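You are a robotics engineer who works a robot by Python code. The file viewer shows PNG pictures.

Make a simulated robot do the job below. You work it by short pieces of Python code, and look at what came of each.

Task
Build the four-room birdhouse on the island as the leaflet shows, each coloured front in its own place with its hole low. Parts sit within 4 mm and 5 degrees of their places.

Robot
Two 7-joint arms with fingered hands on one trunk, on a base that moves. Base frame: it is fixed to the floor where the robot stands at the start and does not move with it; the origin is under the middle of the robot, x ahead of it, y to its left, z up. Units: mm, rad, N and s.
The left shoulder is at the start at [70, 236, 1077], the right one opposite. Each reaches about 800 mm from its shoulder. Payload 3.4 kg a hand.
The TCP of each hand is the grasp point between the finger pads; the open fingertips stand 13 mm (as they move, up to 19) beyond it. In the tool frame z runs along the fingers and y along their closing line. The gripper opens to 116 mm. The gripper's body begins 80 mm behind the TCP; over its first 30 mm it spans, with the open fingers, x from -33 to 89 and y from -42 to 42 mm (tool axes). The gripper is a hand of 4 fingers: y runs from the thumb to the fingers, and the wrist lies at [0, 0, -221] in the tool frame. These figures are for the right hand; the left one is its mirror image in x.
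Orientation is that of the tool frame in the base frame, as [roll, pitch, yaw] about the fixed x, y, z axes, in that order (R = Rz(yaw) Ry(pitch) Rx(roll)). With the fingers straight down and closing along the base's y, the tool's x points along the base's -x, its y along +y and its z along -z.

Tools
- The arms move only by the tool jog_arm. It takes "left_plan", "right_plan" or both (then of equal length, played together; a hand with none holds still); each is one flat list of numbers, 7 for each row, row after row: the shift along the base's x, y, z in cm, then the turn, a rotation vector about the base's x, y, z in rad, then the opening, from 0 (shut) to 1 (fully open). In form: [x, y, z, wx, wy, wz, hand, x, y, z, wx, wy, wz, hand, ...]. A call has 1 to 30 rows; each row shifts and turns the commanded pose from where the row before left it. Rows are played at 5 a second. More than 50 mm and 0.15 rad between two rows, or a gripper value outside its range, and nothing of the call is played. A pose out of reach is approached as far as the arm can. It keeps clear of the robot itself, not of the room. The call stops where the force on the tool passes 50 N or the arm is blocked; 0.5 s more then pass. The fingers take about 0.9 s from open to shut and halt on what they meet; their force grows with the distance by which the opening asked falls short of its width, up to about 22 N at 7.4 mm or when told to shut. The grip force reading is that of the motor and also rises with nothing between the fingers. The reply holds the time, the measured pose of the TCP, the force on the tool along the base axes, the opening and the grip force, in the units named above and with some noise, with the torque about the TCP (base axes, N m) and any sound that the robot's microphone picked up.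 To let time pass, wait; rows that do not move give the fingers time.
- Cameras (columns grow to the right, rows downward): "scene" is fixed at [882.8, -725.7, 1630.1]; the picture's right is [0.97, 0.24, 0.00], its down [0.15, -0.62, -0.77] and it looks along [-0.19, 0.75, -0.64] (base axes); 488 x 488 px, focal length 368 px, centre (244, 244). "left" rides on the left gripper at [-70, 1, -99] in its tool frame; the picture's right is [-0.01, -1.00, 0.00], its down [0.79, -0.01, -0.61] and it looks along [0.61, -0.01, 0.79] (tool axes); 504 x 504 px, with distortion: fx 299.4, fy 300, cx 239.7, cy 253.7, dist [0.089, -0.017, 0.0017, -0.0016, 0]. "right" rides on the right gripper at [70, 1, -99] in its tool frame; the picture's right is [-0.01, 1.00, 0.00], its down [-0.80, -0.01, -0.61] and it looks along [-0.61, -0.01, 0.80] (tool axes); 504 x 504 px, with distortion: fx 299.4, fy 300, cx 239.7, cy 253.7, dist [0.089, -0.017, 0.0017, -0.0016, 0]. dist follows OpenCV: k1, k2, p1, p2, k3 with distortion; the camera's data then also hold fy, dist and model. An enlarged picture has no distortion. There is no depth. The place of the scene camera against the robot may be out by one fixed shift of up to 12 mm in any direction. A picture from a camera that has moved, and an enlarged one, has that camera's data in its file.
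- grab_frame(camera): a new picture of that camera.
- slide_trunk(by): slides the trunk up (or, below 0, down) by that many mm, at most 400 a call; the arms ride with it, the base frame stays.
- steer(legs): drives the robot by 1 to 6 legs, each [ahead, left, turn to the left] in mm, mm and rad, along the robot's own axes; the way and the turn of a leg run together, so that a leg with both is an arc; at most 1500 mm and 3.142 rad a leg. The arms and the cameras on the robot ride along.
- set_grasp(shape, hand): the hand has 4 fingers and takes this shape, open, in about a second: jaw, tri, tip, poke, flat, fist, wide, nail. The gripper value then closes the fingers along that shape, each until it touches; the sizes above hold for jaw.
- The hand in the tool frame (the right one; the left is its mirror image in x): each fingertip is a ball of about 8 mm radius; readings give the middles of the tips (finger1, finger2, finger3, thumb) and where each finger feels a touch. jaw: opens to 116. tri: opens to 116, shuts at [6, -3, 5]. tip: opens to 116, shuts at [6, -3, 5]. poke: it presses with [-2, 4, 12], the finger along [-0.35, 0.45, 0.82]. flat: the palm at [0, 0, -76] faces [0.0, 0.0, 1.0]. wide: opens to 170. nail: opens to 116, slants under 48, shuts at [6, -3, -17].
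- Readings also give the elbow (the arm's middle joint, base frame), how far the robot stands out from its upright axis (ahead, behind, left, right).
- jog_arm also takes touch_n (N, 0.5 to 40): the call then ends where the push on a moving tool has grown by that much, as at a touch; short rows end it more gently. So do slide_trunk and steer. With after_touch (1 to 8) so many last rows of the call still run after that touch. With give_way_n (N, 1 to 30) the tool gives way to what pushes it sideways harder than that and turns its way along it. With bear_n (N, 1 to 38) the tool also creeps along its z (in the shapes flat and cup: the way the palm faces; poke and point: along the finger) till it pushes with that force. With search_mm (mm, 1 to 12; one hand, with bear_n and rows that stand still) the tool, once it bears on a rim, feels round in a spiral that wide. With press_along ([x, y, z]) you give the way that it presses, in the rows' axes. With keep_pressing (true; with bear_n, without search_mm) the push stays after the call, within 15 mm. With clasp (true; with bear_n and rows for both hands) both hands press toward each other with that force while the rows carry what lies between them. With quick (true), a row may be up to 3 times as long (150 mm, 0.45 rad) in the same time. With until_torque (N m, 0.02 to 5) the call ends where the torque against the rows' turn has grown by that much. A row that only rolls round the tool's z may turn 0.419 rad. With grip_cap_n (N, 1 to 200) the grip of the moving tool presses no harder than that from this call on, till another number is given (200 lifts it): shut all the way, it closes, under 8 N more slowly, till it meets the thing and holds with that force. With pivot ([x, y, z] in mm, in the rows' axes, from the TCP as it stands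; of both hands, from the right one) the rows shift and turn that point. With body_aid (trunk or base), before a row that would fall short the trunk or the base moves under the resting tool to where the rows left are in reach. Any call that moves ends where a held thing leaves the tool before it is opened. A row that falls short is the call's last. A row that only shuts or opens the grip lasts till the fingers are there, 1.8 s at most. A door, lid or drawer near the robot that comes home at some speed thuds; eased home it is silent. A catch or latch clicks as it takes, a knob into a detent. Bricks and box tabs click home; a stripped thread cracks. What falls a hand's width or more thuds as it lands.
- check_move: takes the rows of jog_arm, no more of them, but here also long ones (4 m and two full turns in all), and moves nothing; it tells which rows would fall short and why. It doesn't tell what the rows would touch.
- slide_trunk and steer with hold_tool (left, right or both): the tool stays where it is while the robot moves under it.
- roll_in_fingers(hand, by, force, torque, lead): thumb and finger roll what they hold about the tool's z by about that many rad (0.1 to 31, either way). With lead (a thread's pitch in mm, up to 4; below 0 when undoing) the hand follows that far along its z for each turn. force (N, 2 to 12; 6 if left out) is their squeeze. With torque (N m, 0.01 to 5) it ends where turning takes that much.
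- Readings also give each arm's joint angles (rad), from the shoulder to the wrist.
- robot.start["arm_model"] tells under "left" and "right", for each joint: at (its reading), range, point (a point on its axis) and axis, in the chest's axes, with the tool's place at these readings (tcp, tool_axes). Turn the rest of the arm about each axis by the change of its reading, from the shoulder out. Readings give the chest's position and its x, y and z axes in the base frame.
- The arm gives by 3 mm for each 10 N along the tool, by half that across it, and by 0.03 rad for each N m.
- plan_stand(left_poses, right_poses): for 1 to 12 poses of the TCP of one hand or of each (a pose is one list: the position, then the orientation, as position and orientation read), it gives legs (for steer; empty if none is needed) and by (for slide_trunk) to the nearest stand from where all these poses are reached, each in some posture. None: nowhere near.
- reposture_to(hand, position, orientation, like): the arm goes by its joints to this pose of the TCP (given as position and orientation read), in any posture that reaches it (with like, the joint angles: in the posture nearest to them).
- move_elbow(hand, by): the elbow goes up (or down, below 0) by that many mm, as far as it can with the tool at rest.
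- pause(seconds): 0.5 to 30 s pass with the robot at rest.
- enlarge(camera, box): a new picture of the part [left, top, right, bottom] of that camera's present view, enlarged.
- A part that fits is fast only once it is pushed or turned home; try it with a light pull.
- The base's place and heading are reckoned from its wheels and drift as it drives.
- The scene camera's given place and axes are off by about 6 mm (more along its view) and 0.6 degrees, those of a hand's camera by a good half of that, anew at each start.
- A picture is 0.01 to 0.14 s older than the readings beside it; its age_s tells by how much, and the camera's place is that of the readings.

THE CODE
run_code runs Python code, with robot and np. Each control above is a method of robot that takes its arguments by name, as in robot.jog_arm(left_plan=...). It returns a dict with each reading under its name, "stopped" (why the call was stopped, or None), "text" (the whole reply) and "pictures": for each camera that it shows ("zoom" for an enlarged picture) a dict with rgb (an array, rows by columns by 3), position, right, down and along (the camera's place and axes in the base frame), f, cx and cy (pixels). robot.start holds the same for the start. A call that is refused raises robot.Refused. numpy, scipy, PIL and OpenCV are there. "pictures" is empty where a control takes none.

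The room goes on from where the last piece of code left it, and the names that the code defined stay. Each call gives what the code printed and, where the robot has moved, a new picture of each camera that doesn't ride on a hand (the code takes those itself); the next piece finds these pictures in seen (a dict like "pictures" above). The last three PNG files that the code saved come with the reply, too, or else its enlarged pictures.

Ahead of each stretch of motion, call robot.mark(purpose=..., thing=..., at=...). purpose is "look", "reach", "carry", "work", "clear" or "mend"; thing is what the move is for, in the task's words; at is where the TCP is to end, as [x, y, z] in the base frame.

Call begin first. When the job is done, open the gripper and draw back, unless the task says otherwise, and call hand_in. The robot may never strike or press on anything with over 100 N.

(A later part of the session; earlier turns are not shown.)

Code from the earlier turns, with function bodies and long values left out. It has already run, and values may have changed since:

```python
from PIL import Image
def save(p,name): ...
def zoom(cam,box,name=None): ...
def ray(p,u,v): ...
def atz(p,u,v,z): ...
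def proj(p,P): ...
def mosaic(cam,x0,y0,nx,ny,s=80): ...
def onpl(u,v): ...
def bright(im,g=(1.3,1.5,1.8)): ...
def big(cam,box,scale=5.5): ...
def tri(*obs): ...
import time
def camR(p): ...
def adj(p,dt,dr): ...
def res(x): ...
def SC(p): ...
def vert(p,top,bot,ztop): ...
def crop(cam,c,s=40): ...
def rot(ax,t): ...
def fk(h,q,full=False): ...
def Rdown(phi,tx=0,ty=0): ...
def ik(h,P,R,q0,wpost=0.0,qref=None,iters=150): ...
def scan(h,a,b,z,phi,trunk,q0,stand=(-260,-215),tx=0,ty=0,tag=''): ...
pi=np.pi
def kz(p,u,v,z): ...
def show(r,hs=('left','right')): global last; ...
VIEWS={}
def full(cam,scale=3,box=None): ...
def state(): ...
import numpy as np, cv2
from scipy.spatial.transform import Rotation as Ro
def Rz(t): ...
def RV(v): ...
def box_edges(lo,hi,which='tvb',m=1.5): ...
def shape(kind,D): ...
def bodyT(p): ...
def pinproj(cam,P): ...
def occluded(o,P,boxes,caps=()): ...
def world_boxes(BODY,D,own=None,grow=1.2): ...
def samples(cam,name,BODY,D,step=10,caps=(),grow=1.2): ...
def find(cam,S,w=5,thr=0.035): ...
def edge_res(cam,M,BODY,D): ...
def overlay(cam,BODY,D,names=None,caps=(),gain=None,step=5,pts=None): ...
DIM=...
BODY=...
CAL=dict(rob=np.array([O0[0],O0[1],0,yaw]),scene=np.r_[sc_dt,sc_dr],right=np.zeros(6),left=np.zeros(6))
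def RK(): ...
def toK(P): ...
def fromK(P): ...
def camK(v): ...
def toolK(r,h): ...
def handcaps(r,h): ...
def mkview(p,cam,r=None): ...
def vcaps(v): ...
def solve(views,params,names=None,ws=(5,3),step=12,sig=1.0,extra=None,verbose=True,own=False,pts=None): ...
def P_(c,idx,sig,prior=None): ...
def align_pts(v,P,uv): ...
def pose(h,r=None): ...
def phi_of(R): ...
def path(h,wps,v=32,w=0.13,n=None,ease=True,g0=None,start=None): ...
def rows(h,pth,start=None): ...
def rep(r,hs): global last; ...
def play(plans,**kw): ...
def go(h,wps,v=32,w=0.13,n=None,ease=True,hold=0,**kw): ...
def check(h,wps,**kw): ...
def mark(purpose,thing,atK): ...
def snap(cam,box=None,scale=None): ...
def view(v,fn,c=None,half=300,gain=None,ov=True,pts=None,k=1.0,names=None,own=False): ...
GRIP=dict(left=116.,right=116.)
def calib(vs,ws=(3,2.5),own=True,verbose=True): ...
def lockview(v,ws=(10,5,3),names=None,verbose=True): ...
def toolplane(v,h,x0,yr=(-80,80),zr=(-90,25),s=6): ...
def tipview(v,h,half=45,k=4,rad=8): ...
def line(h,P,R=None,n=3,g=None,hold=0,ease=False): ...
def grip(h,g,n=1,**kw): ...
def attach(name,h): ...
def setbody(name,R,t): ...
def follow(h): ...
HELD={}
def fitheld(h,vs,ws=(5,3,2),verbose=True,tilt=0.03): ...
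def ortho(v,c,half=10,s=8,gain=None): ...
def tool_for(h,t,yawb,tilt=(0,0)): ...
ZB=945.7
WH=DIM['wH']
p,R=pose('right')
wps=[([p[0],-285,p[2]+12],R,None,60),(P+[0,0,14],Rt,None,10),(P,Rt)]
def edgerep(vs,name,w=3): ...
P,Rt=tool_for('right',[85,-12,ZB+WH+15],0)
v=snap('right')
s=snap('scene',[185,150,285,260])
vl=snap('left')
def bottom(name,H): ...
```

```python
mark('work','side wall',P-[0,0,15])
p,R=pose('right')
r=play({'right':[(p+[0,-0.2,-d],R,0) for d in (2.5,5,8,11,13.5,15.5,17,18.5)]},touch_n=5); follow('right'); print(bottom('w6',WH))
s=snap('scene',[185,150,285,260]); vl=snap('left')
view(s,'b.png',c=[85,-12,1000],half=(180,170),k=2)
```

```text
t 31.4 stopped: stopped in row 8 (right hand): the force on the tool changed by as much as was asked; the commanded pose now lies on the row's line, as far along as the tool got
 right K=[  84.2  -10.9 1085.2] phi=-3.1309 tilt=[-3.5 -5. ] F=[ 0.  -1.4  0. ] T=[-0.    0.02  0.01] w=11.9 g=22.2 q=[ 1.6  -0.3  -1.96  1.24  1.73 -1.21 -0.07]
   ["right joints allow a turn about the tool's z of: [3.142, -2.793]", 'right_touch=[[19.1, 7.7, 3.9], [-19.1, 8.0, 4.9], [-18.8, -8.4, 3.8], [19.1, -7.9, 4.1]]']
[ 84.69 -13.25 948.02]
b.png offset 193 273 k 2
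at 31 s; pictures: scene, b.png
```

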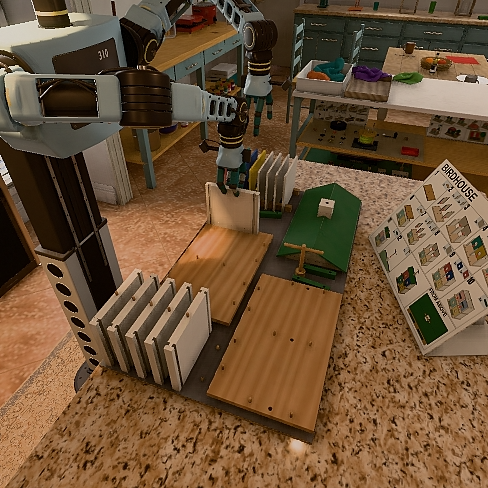

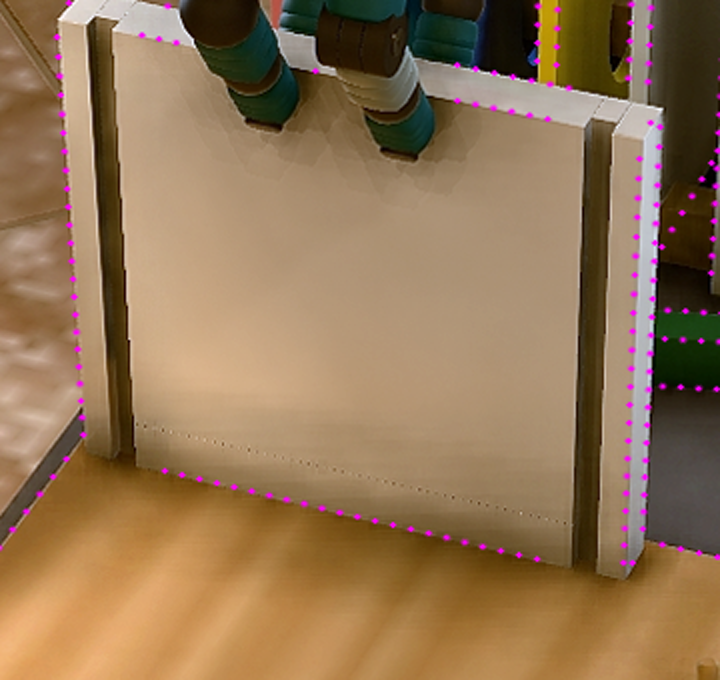

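```python
p,R=pose('right')
r=play({'right':[(p,R,0)]*5},bear_n=12); print(r['right_fingertips']); follow('right')
s=snap('scene',[185,150,285,260]); vl=snap('left'); v=snap('right'); fitheld('right',[v,s,vl]); print(bottom('w6',WH))
```

```text
t 32.5 stopped: None
 right K=[  84.1  -10.6 1084.7] phi=-3.1309 tilt=[-1.5 -5. ] F=[ 1.4 -0.5 10.1] T=[-0.03  0.06  0.03] w=12.0 g=22.1 q=[ 1.6  -0.3  -1.96  1.23  1.73 -1.21 -0.07]
   ["right joints allow a turn about the tool's z of: [3.142, -2.793]", 'right_mean force=[1.74, -0.82, 7.86]', 'right_touch=[[18.8, 8.0, 4.1], [-19.1, 7.5, 3.5], [-18.9, -7.8, 3.2], [19.3, -8.2, 4.7]]']
[[19.6, 12.3, 3.6], [-18.7, 12.8, 4.1], [-18.8, -13.2, 4.0], [19.5, -11.6, 3.2]]
  right n 181 med 0.45 in1px 0.79
  left n 669 med 0.23 in1px 0.86
  right n 34 med 0.23 in1px 1.0
  scene n 125 med 0.34 in1px 0.94
  left n 153 med 0.34 in1px 0.9
w6 pose [  84.78  -12.11 1085.21    4.16    2.6     2.53] change [ 0.3   0.01 -1.38  7.46  3.1   5.99] +- [0.1  0.05 0.15 0.89 1.23 1.14]
[ 84.42 -11.54 946.14]
at 33 s; pictures: scene, 317_zoom.png, 318_zoom.png, 319_zoom.png
```

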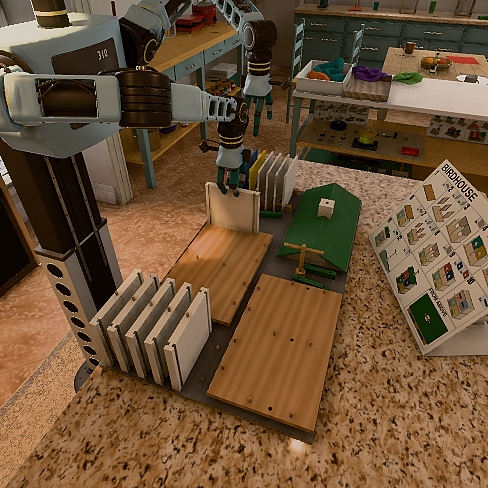

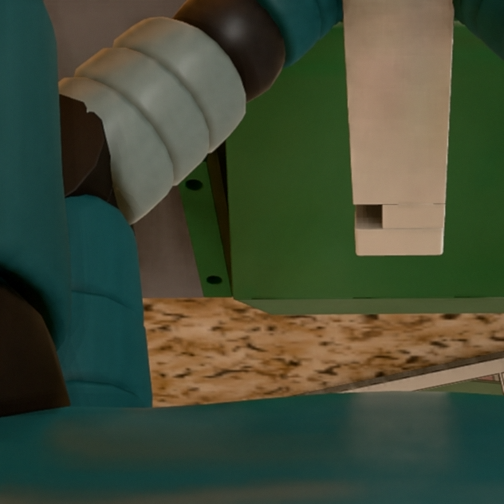

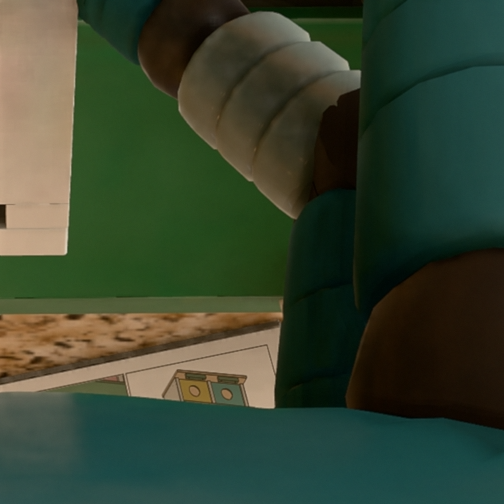

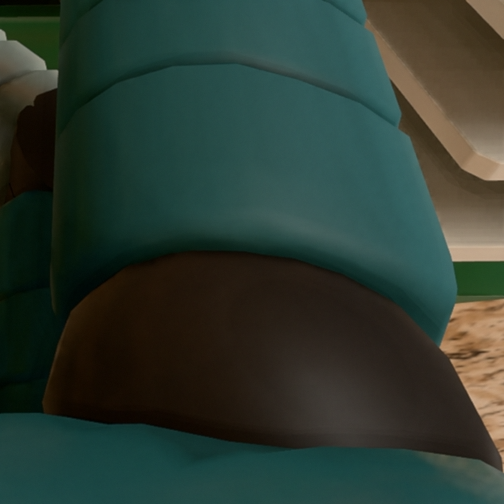

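```python
def tiny(): Image.fromarray(np.zeros((8,8,3),np.uint8)).save('none.png')
p,R=pose('right')
r=play({'right':[(p+[0,0,d],R,0) for d in (2.5,4.5,6,6,6,6)]}); tiny()
```

```text
t 33.8 stopped: None
 right K=[  83.5   -9.8 1085.1] phi=-3.1309 tilt=[-3.5 -5. ] F=[ 0.5  0.8 -2. ] T=[-0.01 -0.01 -0.03] w=11.9 g=22.1 q=[ 1.6  -0.3  -1.96  1.24  1.72 -1.21 -0.06]
   ["right joints allow a turn about the tool's z of: [3.142, -2.793]", 'right_mean force=[0.0, -0.1, -0.95]', 'right_touch=[[19.2, 6.9, 4.5], [-18.5, 8.0, 4.2], [-18.8, -7.7, 4.2], [19.1, -8.3, 3.6]]']
at 34 s; pictures: scene, none.png
```

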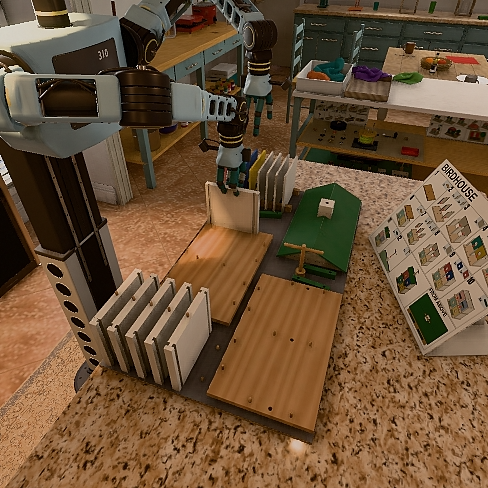

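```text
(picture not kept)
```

```python
p,R=pose('right')
r=play({'right':[(p+[0,0,d],R,0) for d in (1.5,2.5,2.5,2.5,2.5)]}); tiny()
```

```text
t 34.9 stopped: None
 right K=[  83.2  -11.7 1087.4] phi=-3.1319 tilt=[-5.5 -6.1] F=[ 0.2  0.6 -1.6] T=[ 0.01 -0.03  0.01] w=11.9 g=22.1 q=[ 1.6  -0.3  -1.95  1.24  1.72 -1.21 -0.06]
   ["right joints allow a turn about the tool's z of: [3.142, -2.793]", 'right_mean force=[-0.02, -0.08, -0.99]', 'right_touch=[[19.5, 7.8, 3.4], [-18.5, 7.9, 4.1], [-18.6, -7.5, 3.9], [19.6, -7.1, 4.4]]']
at 35 s; pictures: scene, none.png
```

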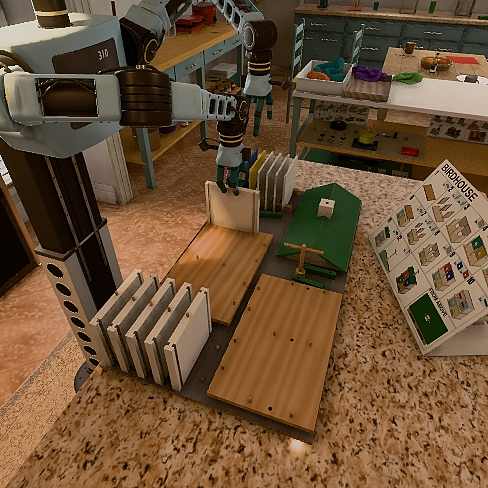

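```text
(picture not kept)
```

```python
for k in ('r1','r2','r3','l1'):
    vv=VIEWS[k];h=vv['cam'];Rt=Ro.from_euler('xyz',vv['r'][h+'_orientation']).as_matrix()
    print(k,Rt.T@(np.array(vv['position'])-vv['r'][h+'_position']),(Rt.T@vv['Rc']).T.ravel().round(4).tolist())
p,R=pose('right')
r=play({'right':[(p+[0.8,0,-d],R,0) for d in (2,3.6,3.6)]})
mark('clear','side wall',p+[0,0,35])
r=grip('right',30)
HELD.pop('right')
p5=np.array(BODY['w5']['p'][:3]);R5=Rdown(BODY['w5']['p'][5])
p,R=pose('right')
pth=path('right',[(p+[0,0,50],R,30,25),(p5+[0,0,60],R5,30,30),(p5+[0,0,20],R5,30)],v=36,w=0.14)
N=len(pth); pth=[(a,b,30 if i<N-7 else 20.5) for i,(a,b,_) in enumerate(pth)]
r=play({'right':pth[:3]}) if 0 else None
mark('reach','middle wall',p5)
r=play({'right':pth}); print(r['right_fingertips'])
v=snap('right'); lockview(v,ws=(8,4,3))
s=snap('scene',[185,150,285,260]); vl=snap('left')
def fitbody(name,vs,idx=(0,1,2,3,4,5),ws=(4,3,2),lock=True,sig=(2,2,1.5,.02,.02,.02)):
    for vv in vs:
        if vv['cam']!='scene' and lock: solve([vv],P_(vv['n'],range(6),[.8,.8,.8,.002,.002,.002],0),names=[k for k in BODY if k!=name],ws=(5,3),step=16,verbose=False)
    b=BODY[name]['p'];cov=solve(vs,P_(b,idx,[sig[i] for i in idx]),names=[name],ws=ws,step=7)
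    sc=np.array([1,1,1,1e3,1e3,1e3]);print(name,np.array(b)*sc,'+-',cov*sc[list(idx)])
fitbody('w6',[s,vl]); edgerep([s,vl],'w6')
view(v,'a.png',k=0.55)
```

```text
r1 [ 69.93  -0.02 -99.23] [-0.0115, 0.9999, -0.0013, -0.7955, -0.0099, -0.6059, -0.6058, -0.0059, 0.7956]
r2 [ 70.69   0.31 -99.5 ] [-0.0092, 1.0, 0.0003, -0.7944, -0.0072, -0.6074, -0.6073, -0.0059, 0.7944]
r3 [  71.64    1.03 -100.27] [-0.0077, 1.0, -0.0001, -0.7946, -0.0062, -0.6072, -0.6071, -0.0046, 0.7946]
l1 [-70.74   1.75 -99.74] [-0.0088, -1.0, -0.0001, 0.7939, -0.007, -0.608, 0.608, -0.0054, 0.7939]
t 35.9 stopped: None
 right K=[  84.2  -11.4 1084.3] phi=-3.1329 tilt=[-1.5 -6. ] F=[0.2 0.1 0.1] T=[ 0.   -0.01  0.03] w=11.9 g=22.2 q=[ 1.6  -0.3  -1.96  1.24  1.72 -1.21 -0.07]
   ["right joints allow a turn about the tool's z of: [3.142, -2.793]", 'right_touch=[[19.2, 8.0, 4.7], [-19.2, 7.8, 4.1], [-19.0, -7.2, 4.0], [18.9, -8.3, 4.3]]']
t 36.9 stopped: None
 right K=[  83.7  -10.9 1083.9] phi=-3.1329 tilt=[-1.5 -6. ] F=[ 0.2  0.  -0.3] T=[-0.02  0.03 -0.03] w=30.7 g=0.0 q=[ 1.6  -0.3  -1.96  1.23  1.72 -1.21 -0.07]
   ["right joints allow a turn about the tool's z of: [3.142, -2.793]", 'right_mean force=[0.28, -0.04, 0.05]']
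   tips [[18.6, 22.5, 5.2], [-19.2, 23.2, 3.8], [-18.9, -23.1, 5.1], [18.4, -23.2, 4.1]]
t 41.5 stopped: None
 right K=[ 169.1 -447.7 1087. ] phi=1.5763 tilt=[4.  1.6] F=[-0.1 -0.8  0.8] T=[-0.03  0.02  0.03] w=21.6 g=0.0 q=[ 1.79  1.01 -2.17  1.81  1.59 -1.14  0.77]
   ["right joints allow a turn about the tool's z of: [2.269, -3.665]"]
[[18.9, 18.2, 5.2], [-19.4, 18.1, 4.0], [-18.8, -18.5, 5.5], [19.6, -19.4, 4.0]]
  right n 96 med 0.36 in1px 0.85
  n [ 2.34  1.08 -0.89  3.86 -4.56  1.29]
  scene n 181 med 0.36 in1px 0.85
  left n 178 med 0.47 in1px 0.92
w6 [  84.87  -11.82 1086.08    5.59    2.7     2.73] +- [0.1  0.1  0.11 1.15 1.22 1.82]
scene {0: (30, 0.18), 1: (28, -0.74), 2: (30, 0.23), 4: (2, 0.06), 6: (2, -0.09), 7: (2, -0.28), 8: (29, 0.16), 10: (29, -0.21), 11: (29, -0.04)}
left {0: (20, 0.06), 2: (21, -0.11), 3: (40, 0.14), 7: (5, 0.14), 9: (23, 0.16), 10: (34, -0.27), 11: (37, 0.14)}
at 42 s; pictures: scene, a.png
```

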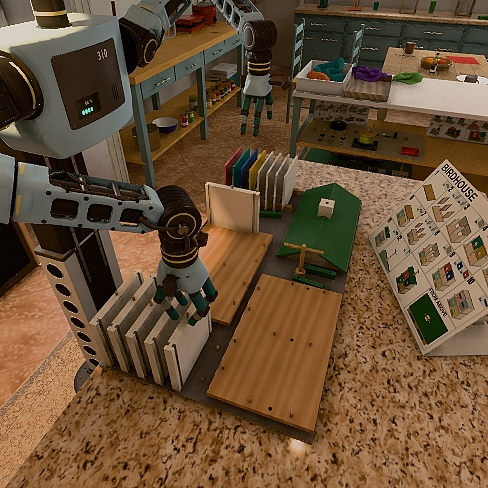

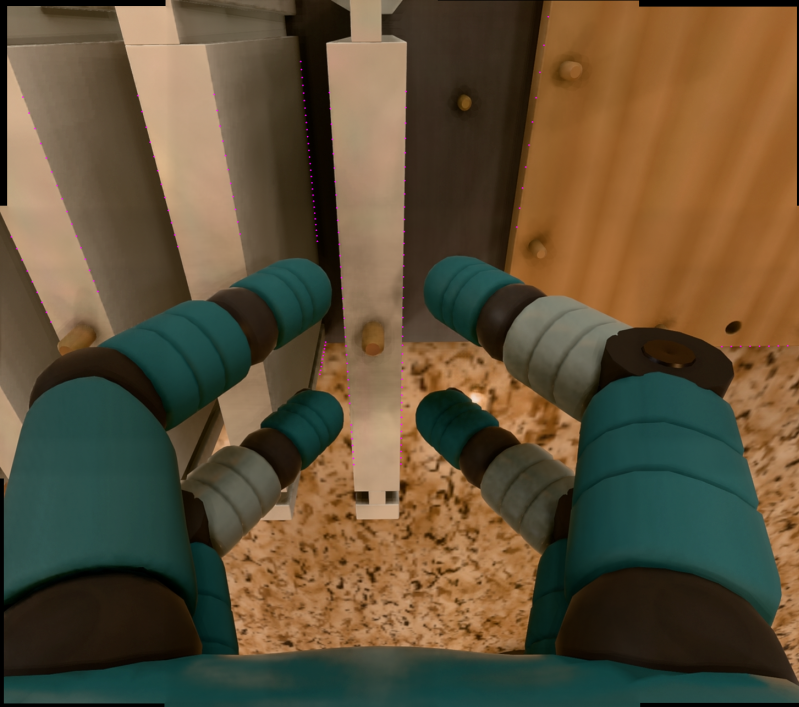

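```python
VIEWS['r4']=v; VIEWS['s2']=s; VIEWS['l2']=vl
for k in ('r4','s2','l2'): VIEWS[k]['body']['w6']['p']=list(BODY['w6']['p'])
W6OLD=VIEWS['s1']['body']['w6']['p']
def relink(vs):
    for vv in vs:
        for k,b in vv['body'].items():
            if np.linalg.norm(np.array(b['p'][:3])-BODY[k]['p'][:3])<2.5: b['p']=BODY[k]['p']
            elif k=='w6': b['p']=W6OLD
VIEWS['r0']['n'][:]=0; lockview(VIEWS['r0'],ws=(16,8,4),verbose=False)
vs=[VIEWS[k] for k in('s1','s2','r0','r1','r2','r3','r4','l1','l2')]; relink(vs)
prm=P_(CAL['scene'],range(6),[10,10,10,.02,.02,.02])
for vv in vs[2:]: prm+=P_(vv['n'],range(6),[5,5,5,.01,.01,.01])
prm+=P_(DIM,[k for k in DIM if k not in('pL','pT')],3)+P_(W6OLD,[0,1,2,5],[2,2,1.5,.02])
for k,b in BODY.items():
    if k in('base','T'): continue
    prm+=P_(b['p'],[0,1,2,5],[2,2,1.5,.02])
    if b['kind']=='panel': prm+=P_(b['p'],[4],[.02])
prm+=P_(BODY['base']['p'],[3,4],.01)
t0=time.time(); cov=solve(vs,prm,ws=(4,2.5),step=20,own=True)
print(time.time()-t0,{k:round(float(x),2) for k,x in DIM.items()})
for k,b in BODY.items(): print(k,np.array(b['p'][:3]),np.array(b['p'][3:])*1000)
print(CAL['scene']*[1,1,1,1e3,1e3,1e3])
calib([VIEWS[k] for k in('r1','l1','r2','r3','r4','l2')]); tiny()
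```

```text
scene n 1000 med 0.15 in1px 0.98
  scene n 351 med 0.17 in1px 0.99
  right n 198 med 0.19 in1px 0.97
  right n 307 med 0.16 in1px 0.94
  right n 314 med 0.15 in1px 0.91
  right n 183 med 0.15 in1px 0.99
  right n 147 med 0.22 in1px 0.99
  left n 525 med 0.23 in1px 0.94
  left n 599 med 0.25 in1px 0.92
16.347784280776978 {'pL': 350.0, 'pW': 209.87, 'pT': 12.0, 'wL': 159.69, 'wT': 16.04, 'wH': 139.84, 'nL': 155.5, 'nT': 6.07, 'nH': 136.12, 'cL': 99.76, 'cW': 14.5, 'cH': 17.23, 'rL': 375.82, 'rW': 196.16, 'rH': 51.43, 'ch': 40.14, 'cT': 31.97}
base [ 105.  -175.   945.7] [   0.71   -1.23 1570.8 ]
floor [ 337.78 -347.18  951.65] [   0.     0.  1580.8]
w1 [   7.65 -450.28 1065.75] [   0.      0.   1580.64]
w2 [  47.75 -449.97 1065.75] [   0.      0.   1581.16]
w3 [  87.79 -449.65 1065.8 ] [   0.      0.   1581.28]
w4 [ 127.77 -449.26 1065.74] [   0.      0.   1580.35]
w5 [ 167.86 -448.93 1065.95] [   0.      0.   1580.75]
w6 [  84.85  -11.65 1085.99] [5.59 2.7  2.81]
red [  -3.66  219.64 1063.98] [   0.      0.77 1581.9 ]
teal [  24.86  220.09 1064.19] [   0.      0.21 1580.96]
blue [  53.37  220.16 1064.18] [   0.     -0.2  1580.65]
yellow [  81.84  220.08 1064.06] [   0.     -2.68 1579.97]
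b1 [ 110.5   220.44 1064.3 ] [   0.     -1.53 1579.72]
b2 [ 138.98  220.82 1064.26] [   0.     -0.87 1579.17]
b3 [ 167.55  220.36 1064.56] [   0.     -1.57 1579.36]
b4 [ 196.41  219.45 1065.05] [   0.     -0.51 1580.05]
c1 [ 35.53 108.83 943.69] [  0.     0.   232.78]
c2 [153.35 108.32 943.47] [  0.     0.   271.52]
c3 [ 358.5  -150.5   943.46] [   0.      0.   -125.08]
c4 [363.27 -95.91 943.49] [ 0.    0.   -2.79]
roof [338.43 112.88 989.04] [   0.     0.  1580.3]
T [ 322 -127 1036] [0 0 0]
[-1.67 -3.24 -3.59 -1.99 -9.46  9.23]
  right n 282 med 0.25 in1px 0.96
  left n 480 med 0.28 in1px 0.94
  right n 283 med 0.21 in1px 0.9
  right n 177 med 0.21 in1px 0.99
  right n 131 med 0.28 in1px 0.98
  left n 547 med 0.28 in1px 0.9
rob [547.36 151.17   2.44] -0.1069 +- [0.68 0.35 1.65]
L [ 0.24  1.44 -0.57  7.57 -6.59 -4.48] R [ 0.12  3.15  0.89 -0.26  5.89  2.74]
  n right [ 0.11  0.17 -0.5  -0.16  0.65  0.74]
  n left [-0.14 -0.36  0.17  0.74  0.31  0.75]
  n right [ 0.12 -0.38  0.64  0.21  0.18 -0.58]
  n right [-0.36 -0.3   0.35  0.83 -0.27  0.78]
  n right [ 0.06  0.55 -0.49 -0.95 -0.36 -0.8 ]
  n left [ 0.11  0.32 -0.21 -0.57 -0.82 -1.06]
at 42 s; pictures: none.png
```

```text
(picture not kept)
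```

```python
DIM['wH']=140.; WH=140.; DIM['wL']=159.8; ZB=945.8
BODY['w6']['p'][3:5]=[0.002,0.0]
NOMS={'left':[],'right':[]}
def addnom(vv):
    h=vv['cam'];Rt=Ro.from_euler('xyz',vv['r'][h+'_orientation']).as_matrix()
    NOMS[h].append((Rt.T@(np.array(vv['position'])-vv['r'][h+'_position']),Rt.T@vv['Rc']))
for k in('r1','l1','r2','r3','r4','l2'): addnom(VIEWS[k])
def vpose(vv):
    h=vv['cam'];tn=np.mean([a for a,_ in NOMS[h]]+[np.array([70.2 if h=='right' else -70.2,1,-99.2])]*2,0);Rn=Ro.from_matrix([b for _,b in NOMS[h]]).mean().as_matrix()
    c=camK(vv);Rt=c['R']@(Rn@RV(CAL[h][3:])).T
    return c['t']-Rt@(tn+Rn@CAL[h][:3]),Rt
def look(h,ws=(8,4,3),names=None,sg=(.8,.002)):
    vv=snap(h);addnom(vv)
    names=names or [k for k in BODY if k not in [x[0] for x in HELD.values()]]
    solve([vv],P_(vv['n'],range(6),[sg[0]]*3+[sg[1]]*3,0),ws=ws,step=14,names=names)
    p,R=vpose(vv);p0,R0=pose(h);print('  visual pose',p,'vs reading',p-p0,Ro.from_matrix(R@R0.T).as_rotvec()*1000);return vv
def rel(h,pth,est):
    """path given in true K poses, with est=(p,R) the best estimate of the present pose"""
    p0,R0=pose(h);return [(P-est[0]+p0,R@est[1].T@R0,g) for P,R,g in pth]
def pickwall(name,v,phi,g=20.5,off=0.3):
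    pw=np.array(BODY[name]['p'][:3]);Rw=Rdown(phi);est=vpose(v);z0=est[0][2]-pw[2]
    tg=pw+[off,0,0];print('correction',tg[:2]-est[0][:2])
    r=play({'right':rel('right',[(tg+[0,0,dz],Rw,g) for dz in (z0-2.5,z0-6,11,6.5,2.5,0)],est)},touch_n=3)
    if r['stopped']: return False
    p,R=pose('right');r=play({'right':[(p+[0,0,-1.5],R,0)]*3});print('  tips',r['right_fingertips'])
    attach(name,'right');n_,Rr,tr=HELD['right'];HELD['right']=(n_,Rr,np.array([0,0,-1.5]));return True
print(vpose(VIEWS['r4']),pose('right'))
ok=pickwall('w5',VIEWS['r4'],BODY['w5']['p'][5])
if ok:
    P,Rt=tool_for('right',[85,-175,ZB+WH+18],pi); p,R=pose('right'); print(P,phi_of(Rt))
    mark('carry','middle wall',P-[0,0,18])
    go('right',[(p+[0,0,22],R,None,0),(p+[6,0,56],R,None,20),([p[0]+6,-280,p[2]+58],R,None,40),(P+[0,0,18],Rt,None,10),(P,Rt)],v=26,w=0.13,hold=1); follow('right')
    v=look('right'); s=snap('scene',[160,190,270,300]); fitheld('right',[v,s]); print('bottom',bottom('w5',WH))
    view(v,'a.png',k=0.5); view(s,'b.png')
```

```text
(array([ 169.59, -448.95, 1086.6 ]), array([[-0.01,  1.  , -0.  ],
       [ 1.  ,  0.01,  0.  ],
       [ 0.  , -0.  , -1.  ]])) (array([ 170.08, -447.57, 1086.86]), array([[-0.01,  1.  , -0.  ],
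       [ 1.  ,  0.01,  0.  ],
       [ 0.  , -0.  , -1.  ]]))
correction [-1.43  0.02]
t 43.2 stopped: None
 right K=[ 169.1 -447.8 1065.6] phi=1.5789 tilt=[4.  1.6] F=[ 0.2  0.3 -0.1] T=[-0.    0.01  0.  ] w=21.6 g=0.1 q=[ 1.74  0.99 -2.17  1.79  1.57 -1.1   0.78]
   ["right joints allow a turn about the tool's z of: [2.094, -3.665]"]
t 44.2 stopped: None
 right K=[ 168.9 -448.6 1064.8] phi=1.5789 tilt=[2.  1.6] F=[ 1.1  0.6 -0.4] T=[-0.01 -0.01 -0.04] w=13.6 g=22.2 q=[ 1.73  0.99 -2.17  1.79  1.56 -1.09  0.78]
   ["right joints allow a turn about the tool's z of: [2.094, -3.665]", 'right_mean force=[-0.05, 0.28, 0.69]', 'right_touch=[[19.2, 8.4, 4.4], [-18.5, 8.0, 3.2], [-19.5, -8.0, 3.7], [19.1, -7.9, 4.1]]']
  tips [[18.9, 13.3, 5.0], [-19.6, 12.7, 4.1], [-18.9, -13.0, 3.4], [19.1, -12.3, 3.8]]
[  85.  -175.  1102.3] 3.1397750569388223
t 49.5 stopped: None
 right K=[  83.9 -173.5 1102.3] phi=-3.1403 tilt=[-1.6  5. ] F=[-0.2 -0.1 -0.2] T=[ 0.02 -0.02  0.02] w=14.1 g=22.4 q=[ 1.69  0.3  -1.96  1.88  1.58 -1.2  -0.01]
   ["right joints allow a turn about the tool's z of: [2.967, -2.967]", 'right_touch=[[19.0, 8.8, 3.8], [-18.6, 8.2, 4.2], [-18.6, -7.6, 4.2], [19.5, -7.6, 2.4]]']
  right n 73 med 0.22 in1px 0.9
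  visual pose [  84.18 -174.52 1102.38] vs reading [ 0.24 -1.02  0.13] [0.47 1.03 0.64]
  right n 64 med 0.21 in1px 0.91
  right n 34 med 0.11 in1px 1.0
  scene n 151 med 0.08 in1px 1.0
w5 pose [   84.35  -174.41  1104.1     -5.61     9.2  -3131.63] change [ 0.41 -0.92  0.35 -5.61  6.2   6.8 ] +- [0.18 0.07 0.22 2.32 2.24 1.65]
bottom [  83.06 -175.2   964.11]
at 49 s; pictures: scene, a.png, b.png
```

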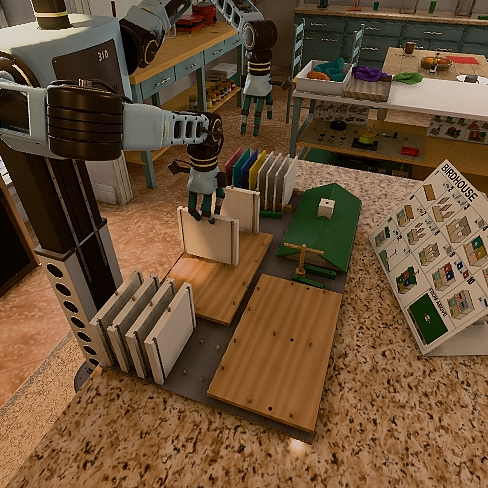

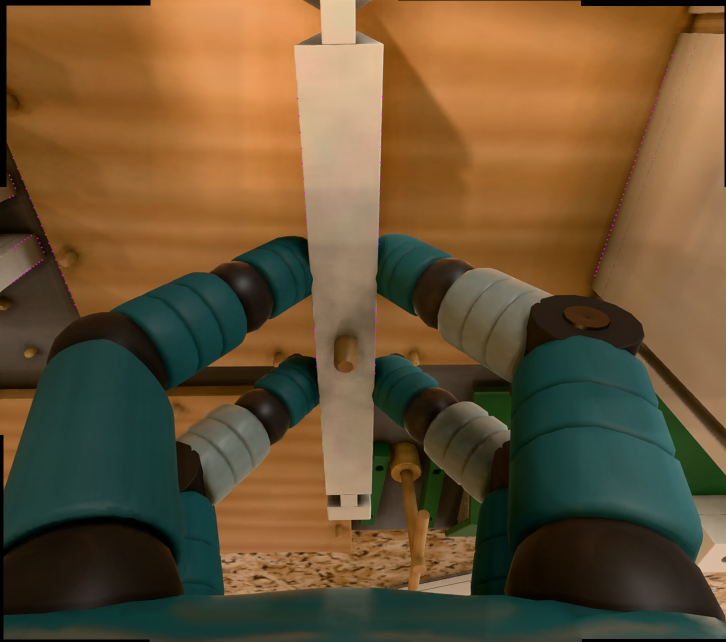

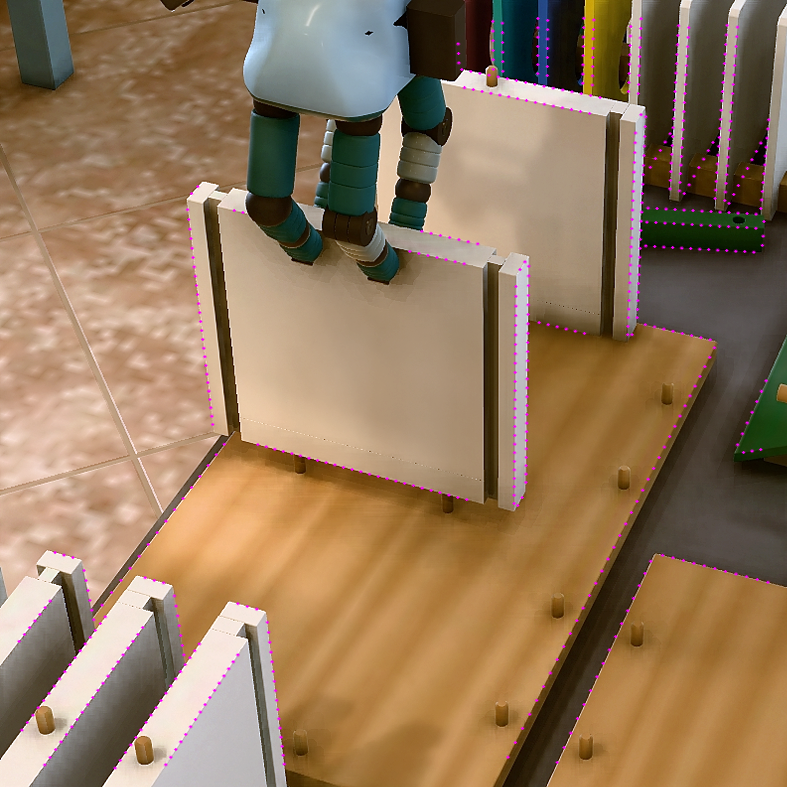

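```python
def insert(h,top,yawb,above,depth=2.0,tn=4,stepmm=3.0,pre=2):
    """bring the held body's top-centre to top+above, then down"""
    P,Rt=tool_for(h,top,yawb)
    pth=line(h,P+[0,0,above],Rt,n=pre)
    n=int(np.ceil((above+depth)/stepmm))
    pth+=[(P+[0,0,above-(above+depth)*(i+1)/n],Rt,GRIP[h]) for i in range(n)]
    r=play({h:pth},touch_n=tn);follow(h);print('  height over seat',round(pose(h)[0][2]-P[2],2));return r
mark('work','middle wall',[85,-175,ZB+WH-1.5])
r=insert('right',[85,-175,ZB+WH],pi,15)
v=look('right'); s=snap('scene',[160,190,270,300]); fitheld('right',[v,s]); print('bottom',bottom('w5',WH)); tiny()
```

```text
t 52.0 stopped: stopped in row 8 (right hand): the force on the tool changed by as much as was asked; the commanded pose now lies on the row's line, as far along as the tool got
 right K=[  84.1 -173.2 1083.1] phi=3.1329 tilt=[ 3.5 -7. ] F=[-1.5  0.3 -0.2] T=[-0.01  0.09 -0.01] w=14.1 g=21.6 q=[ 1.66  0.29 -1.98  1.86  1.53 -1.17  0.01]
   ["right joints allow a turn about the tool's z of: [2.967, -2.967]", 'right_touch=[[19.2, 7.2, 4.0], [-18.3, 8.3, 3.6], [-18.8, -7.5, 3.7], [18.8, -8.3, 2.9]]']
  height over seat -0.9
  right n 56 med 0.14 in1px 0.93
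  visual pose [  85.53 -174.18 1084.27] vs reading [ 1.43 -1.    1.21] [ 0.95  0.82 -1.38]
  right n 49 med 0.13 in1px 0.96
  right n 34 med 0.09 in1px 1.0
  scene n 150 med 0.12 in1px 1.0
w5 pose [  85.65 -174.35 1086.12    1.03    2.31 3140.33] change [ 1.17 -0.24  1.22  1.47  5.09 -1.21] +- [0.19 0.07 0.23 2.32 2.32 1.65]
bottom [  85.33 -174.2   946.12]
at 52 s; pictures: scene, none.png
```

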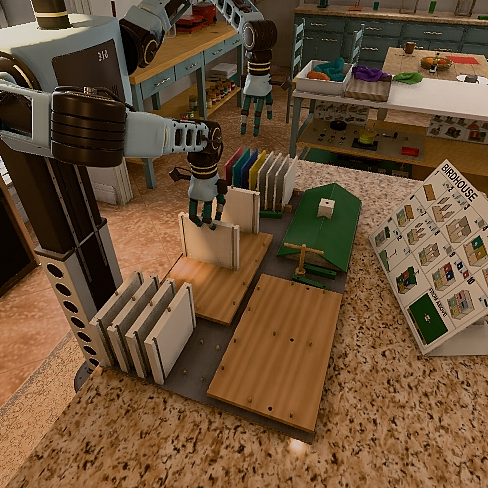

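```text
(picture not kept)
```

```python
def release(h,g,shift=(0,0,0),thing='wall',up=40):
    p,R=pose(h);mark('clear',thing,p+[0,0,up]);P=p+np.array(shift)
    pth=([(P,R,0)]*2 if np.any(shift) else [])+[(P,R,g)]*3
    r=play({h:pth});name=HELD.pop(h)[0]
    for i in range(3): BODY[name]['p'][i]+=shift[i]
    return name
def towall(name,phi,zsafe,via=None):
    pw=np.array(BODY[name]['p'][:3]);Rw=Rdown(phi);p,R=pose('right');g=GRIP['right']
    pth=path('right',[([p[0],p[1],max(zsafe,p[2]+45)],R,g,22)]+(via or [])+[([pw[0],pw[1],max(zsafe,pw[2]+60)],Rw,g,30),(pw+[0,0,20],Rw,g)],v=36,w=0.14)
    N=len(pth);pth=[(a,b,g if i<N-7 else 20.5) for i,(a,b,_) in enumerate(pth)]
    mark('reach','middle wall' if BODY[name]['kind']=='mid' else 'side wall',pw)
    return pth
release('right',30,(-0.3,-0.7,0),'middle wall')
r=play({'right':towall('w4',BODY['w4']['p'][5],1130)}); print(r['right_fingertips'])
v=look('right'); s=snap('scene',[160,190,270,300]); fitbody('w5',[s],idx=(0,1,3,5),sig=(2,1,1,.003,.003,.01))
view(v,'a.png',k=0.5)
```

```text
t 54.3 stopped: None
 right K=[  83.6 -177.  1083.5] phi=3.1329 tilt=[ 5.5 -9. ] F=[-0.5 -0.4 -0.6] T=[-0.03  0.03  0.01] w=30.6 g=0.2 q=[ 1.66  0.3  -1.98  1.87  1.52 -1.17  0.02]
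   ["right joints allow a turn about the tool's z of: [2.967, -2.967]", 'right_mean force=[0.0, -0.08, 0.2]']
t 58.8 stopped: None
 right K=[ 128.5 -448.2 1086.7] phi=1.5849 tilt=[5.  2.7] F=[0.4 0.1 0.5] T=[-0.    0.01 -0.04] w=20.5 g=0.0 q=[ 1.79  1.14 -2.15  2.    1.5  -1.18  0.84]
   ["right joints allow a turn about the tool's z of: [2.094, -3.84]"]
[[18.6, 17.8, 4.7], [-18.8, 18.4, 5.1], [-19.0, -18.4, 5.5], [18.9, -18.6, 4.8]]
  right n 41 med 0.91 in1px 0.61
  visual pose [ 130.28 -449.99 1084.81] vs reading [ 1.77 -1.78 -1.85] [-1.06  2.29  2.58]
  scene n 163 med 0.11 in1px 0.99
w5 [  85.58 -174.85 1086.12    3.61    2.31 3143.42] +- [0.17 0.16 1.79 3.72]
at 59 s; pictures: scene, a.png
```

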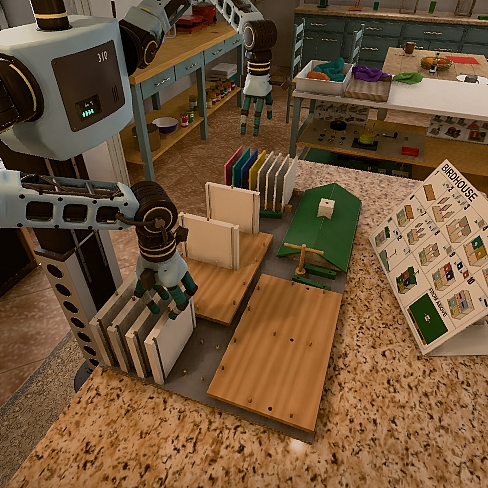

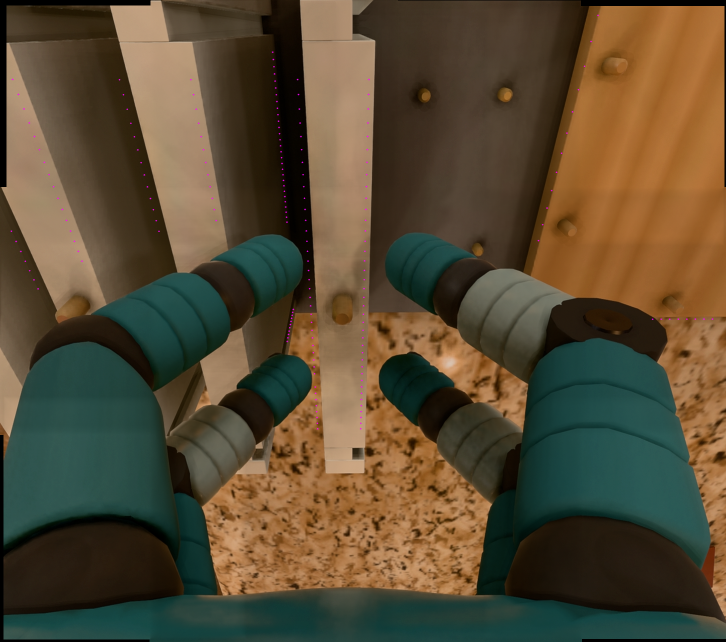

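```python
def gradmag(vv):
    if 'gm' not in vv['cache']:
        I=cv2.GaussianBlur(np.log(vv['rgb'].astype(np.float32)+25),(0,0),1.5)
        vv['cache']['gm']=(cv2.Sobel(I,cv2.CV_32F,1,0)/8,cv2.Sobel(I,cv2.CV_32F,0,1)/8)
    return vv['cache']['gm']
def coarse(vv,names,rng=2.5,st=0.25,c=None,idx=None):
    """grid search of a shift of the camera (c None) or of a body's position (c = its pose list)"""
    cam=camK(vv);caps=vcaps(vv);Ps=[];Ns=[]
    for k in names:
        S=samples(cam,k,BODY,DIM,12,caps)
        if S is None or not len(S['ei']): continue
        R,t=bodyT(BODY[k]['p']);Ew=np.array(shape(BODY[k]['kind'],DIM)[0],float)@R.T+t
        Ps.append(Ew[S['ei'],0]+(Ew[S['ei'],1]-Ew[S['ei'],0])*S['s'][:,None]);Ns.append(np.c_[-S['tn'][:,1],S['tn'][:,0]])
    P=np.vstack(Ps);Nn=np.vstack(Ns);gx,gy=gradmag(vv);H,W=gx.shape[:2];best=(-1,None)
    g=np.arange(-rng,rng+1e-6,st)
    for dx in g:
        for dy in g:
            d=cam['R']@[dx,dy,0];uv=np.clip(pinproj(cam,P-d)[0].astype(int),0,[W-1,H-1])
            m=np.linalg.norm(gx[uv[:,1],uv[:,0]]*Nn[:,:1]+gy[uv[:,1],uv[:,0]]*Nn[:,1:],axis=1)
            sc=np.minimum(m,0.08).sum()*np.exp(-0.02*(dx*dx+dy*dy)*(2.5/rng)**2)
            if sc>best[0]: best=(sc,np.array([dx,dy,0]))
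    return best[1],cam['R']@best[1]
def relock(vv,names=None,sg=(.8,.002),verbose=True):
    names=names or [k for k in BODY if k not in [x[0] for x in HELD.values()] and not BODY[k].get('nofit')]
    vv['n'][:]=0;vv['n'][:3]+=coarse(vv,names)[0]
    solve([vv],P_(vv['n'],range(6),[sg[0]]*3+[sg[1]]*3,0),ws=(5,4,3),step=14,names=names,verbose=verbose)
def look(h,names=None,box=None):
    vv=snap(h,box);addnom(vv);relock(vv,names)
    p,R=vpose(vv);p0,R0=pose(h);print('  visual pose',p,'vs reading',p-p0,Ro.from_matrix(R@R0.T).as_rotvec()*1000);return vv
def handcaps(r,h):
    R,t=toolK(r,h); caps=[]
    for tip in r[h+'_fingertips']:
        tip=np.array(tip);sg=np.sign(tip[1]) if abs(tip[1])>1 else 1;b=np.array([np.sign(tip[0])*19,sg*28,-80.])
        d=tip-b;L=np.linalg.norm(d);hh=np.sqrt(max(50.5**2-L*L/4,0));nn=np.array([0,sg*d[2],-sg*d[1]]);nn/=np.linalg.norm(nn);kn=(b+tip)/2+nn*hh
        for s in np.linspace(0,1,9): caps.append((R@(tip+(kn-tip)*s)+t,9.5+2.5*s));caps.append((R@(kn+(b-kn)*s)+t,12.5))
    for z in np.arange(-100,-260,-15):
        for yy in(-15,15): caps.append((R@[0,yy,z]+t,30 if z>-110 else 40))
    return caps
relock(v); print(vpose(v)[0],pose('right')[0])
pw=np.array(BODY['w4']['p'][:3])
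def gridimg(im,half,s,step=5):
    im=im.copy()
    for i in np.arange(-half,half+.1,step):
        x=int((i+half)*s);cv2.line(im,(x,0),(x,6),(255,255,0),1);cv2.line(im,(0,x),(6,x),(255,255,0),1)
    cv2.drawMarker(im,(int(half*s),int(half*s)),(255,0,255),cv2.MARKER_CROSS,11,1);return im
ims=[gridimg(ortho(vv,c,20,10,gain=g),20,10) for vv,c,g in [(v,pw+[0.6,-65,0],1.0),(v,pw+[-0.6,65,0],1.0),(VIEWS['s1'],pw+[0.6,-65,0],(1.2,1.4,1.6)),(VIEWS['r1'],pw+[-120.7,65,0],1.0)]]
Image.fromarray(np.hstack(ims)).save('b.png'); view(v,'a.png',k=0.5)
```

```text
right n 201 med 0.26 in1px 0.99
[ 128.62 -449.12 1086.44] [ 128.51 -448.21 1086.66]
at 59 s; pictures: b.png, a.png
```

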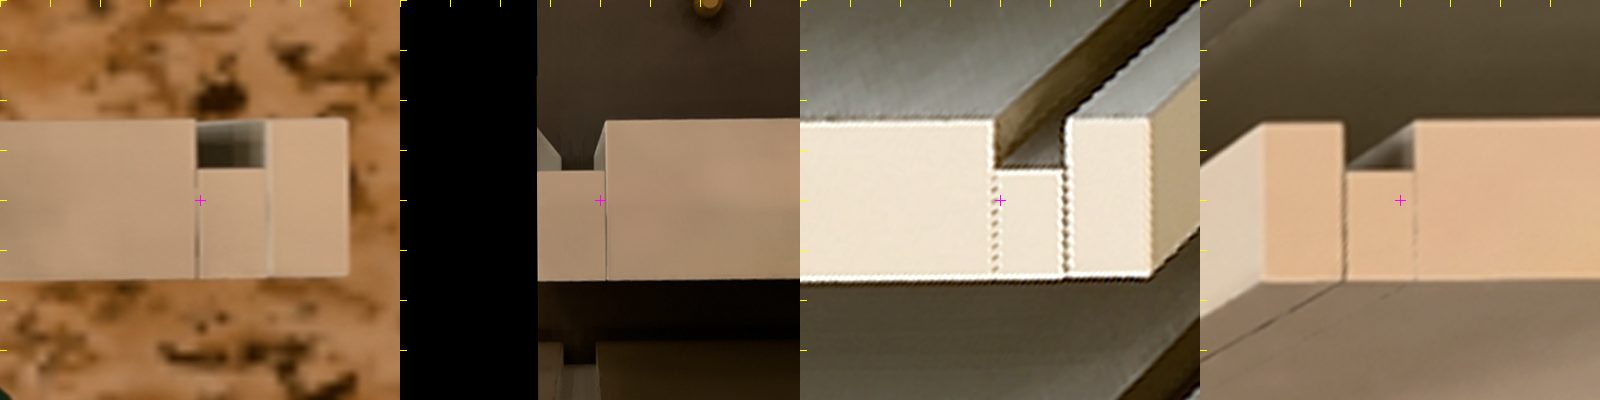

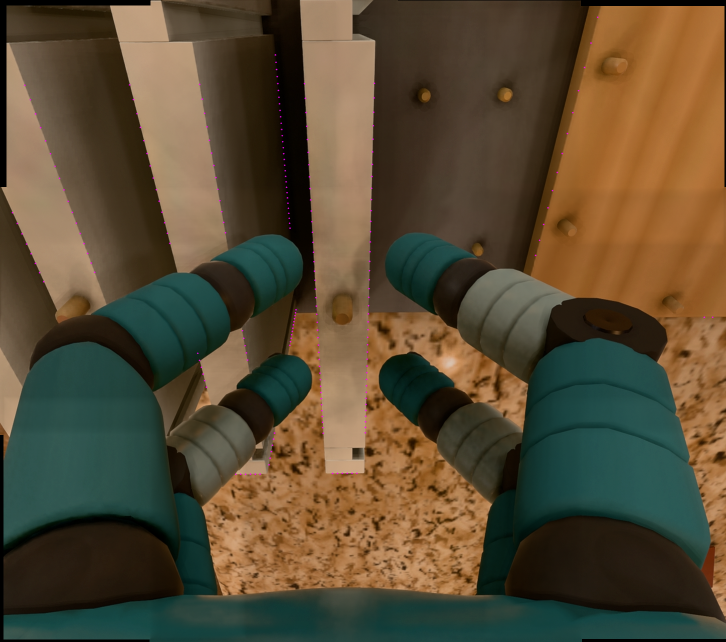

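```python
_shape0=shape
def shape(kind,D):
    E,Bx=_shape0(kind,D)
    if kind in('wall','mid'):
        T,H=D['wT']/2,D['wH']
        for sy in ((-1,) if kind=='wall' else (-1,1)):
            for sx in(-1,1):
                E=E+[((sx*x,sy*T,-4),(sx*x,sy*T,-H+4)) for x in(64.5,71.5)]+[((sx*x,sy*4,0),(sx*x,sy*(T-1),0)) for x in(64.5,71.5)]
    return E,Bx
relock(v)
ok=pickwall('w4',v,BODY['w4']['p'][5])
if ok:
    P,Rt=tool_for('right',[85,-338,ZB+WH+18],pi); p,R=pose('right'); print(P,phi_of(Rt))
    mark('carry','side wall',P-[0,0,18])
    # out of the row into the free room between the row and the middle wall, turning there
    Rm=RV([0,0,0.5])@R
    wps=[(p+[0,0,22],R,None,0),(p+[10,0,62],R,None,25),([p[0]+25,-278,p[2]+62],R,None,25),([100,-285,p[2]+60],Rt,None,25),(P+[0,0,14],Rt,None,8),(P,Rt)]
    pth=path('right',wps,v=26,w=0.13)
    # clearance of the wall's corners to the other walls along the way
    name,Rr,tr=HELD['right'];g=np.array([[x,y,z] for x in np.linspace(-80,80,17) for y in(-8,8) for z in(-140,-70)])
    def clearance(pth,h,g,skip=()):
        name,Rr,tr=HELD[h];out={}
        for k,b in BODY.items():
            if k==name or k in skip: continue
            Rb,tb=bodyT(b['p']);m=1e9
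            for lo,hi,R2,t2 in shape(b['kind'],DIM)[1]:
                for P_i,R_i,_ in pth:
                    W=(g@Rr.T+tr)@R_i.T+P_i;L=((W-tb)@Rb-t2)@R2
                    m=min(m,np.linalg.norm(np.maximum(np.maximum(np.array(lo)-L,L-np.array(hi)),0),axis=1).min())
            if m<40: out[k]=round(float(m),1)
        return out
    GW=g
    print(len(pth),clearance(path('right',wps,v=6,w=0.03),'right',GW))
```

```text
right n 255 med 0.3 in1px 0.97
correction [-0.55 -0.24]
t 60.4 stopped: None
 right K=[ 127.9 -448.2 1065.7] phi=1.5759 tilt=[-4.   2.6] F=[-0.5 -0.2 -0.1] T=[-0.01 -0.01  0.01] w=20.5 g=0.2 q=[ 1.74  1.11 -2.16  1.97  1.46 -1.14  0.87]
   ["right joints allow a turn about the tool's z of: [2.094, -3.84]"]
t 61.5 stopped: None
 right K=[ 128.8 -448.3 1062.6] phi=1.5759 tilt=[-4.   0.6] F=[0.8 0.3 0.5] T=[-0.05 -0.02  0.  ] w=13.0 g=22.3 q=[ 1.74  1.11 -2.16  1.97  1.46 -1.13  0.87]
   ["right joints allow a turn about the tool's z of: [2.094, -3.84]", 'right_mean force=[0.01, 0.18, 0.55]', 'right_touch=[[19.1, 7.9, 3.5], [-18.9, 7.9, 4.5], [-19.2, -8.1, 3.5], [18.1, -7.9, 4.0]]']
  tips [[18.5, 13.5, 4.2], [-19.0, 13.3, 4.0], [-18.9, -13.5, 3.8], [18.8, -12.4, 4.4]]
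[  85.01 -338.   1102.3 ] 3.1371758491344015
25 {'base': 18.1, 'w1': 24.3, 'w2': 24.0, 'w3': 23.7, 'w5': 20.0}
at 62 s; pictures: scene
```

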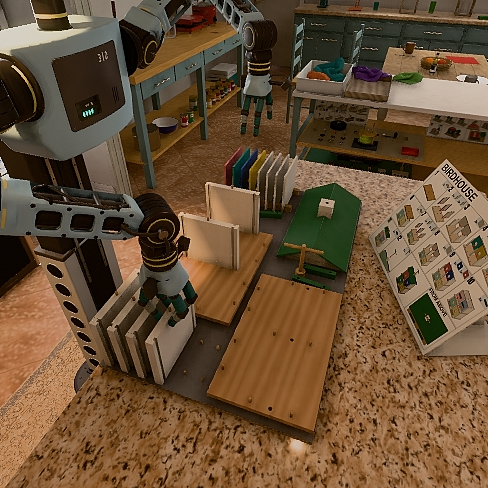

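```python
def fitheld(h,vs,ws=(5,3,2),verbose=True,tilt=0.03):
    name=HELD[h][0];b=BODY[name]['p'];p0=np.array(b)
    own=[vv for vv in vs if vv['cam']==h]
    if own:
        d=coarse(own[0],[name],rng=2.0)[1]
        for i in range(2): b[i]-=d[i]
    cov=solve(vs,[(b,i,p0[i],sg) for i,sg in zip(range(6),[2,2,1.5,tilt,tilt,.02])],names=[name],ws=ws,step=7,verbose=verbose)
    attach(name,h)
    sc=np.array([1,1,1,1e3,1e3,1e3]);print(name,'pose',np.array(b)*sc,'change',(np.array(b)-p0)*sc,'+-',cov*sc)
play({'right':pth+[pth[-1]]}); follow('right')
v=look('right'); s=snap('scene',[130,230,245,345]); fitheld('right',[v,s]); print('bottom',bottom('w4',WH))
view(v,'a.png',k=0.5); view(s,'b.png')
```

```text
t 67.2 stopped: None
 right K=[  83.8 -339.5 1103.4] phi=3.1319 tilt=[0.6 2. ] F=[-0.2  0.1 -1.1] T=[-0.03 -0.03  0.01] w=13.3 g=22.0 q=[ 1.77  0.9  -2.08  2.18  1.47 -1.21 -0.29]
   ["right joints allow a turn about the tool's z of: [3.316, -2.618]", 'right_touch=[[19.4, 7.7, 3.6], [-19.1, 7.6, 4.0], [-18.5, -8.0, 4.7], [19.1, -8.2, 3.8]]']
  right n 294 med 0.28 in1px 0.86
  visual pose [  84.76 -339.08 1103.76] vs reading [0.91 0.38 0.4 ] [1.34 0.03 0.33]
  right n 87 med 0.23 in1px 1.0
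  scene n 151 med 0.21 in1px 1.0
w4 pose [  85.39 -338.98 1106.13   -9.73    5.12 3138.81] change [  1.54   0.47   1.27 -10.97  -0.87   2.46] +- [0.06 0.03 0.11 1.7  1.42 0.84]
bottom [  84.67 -340.34  966.14]
at 67 s; pictures: scene, a.png, b.png
```

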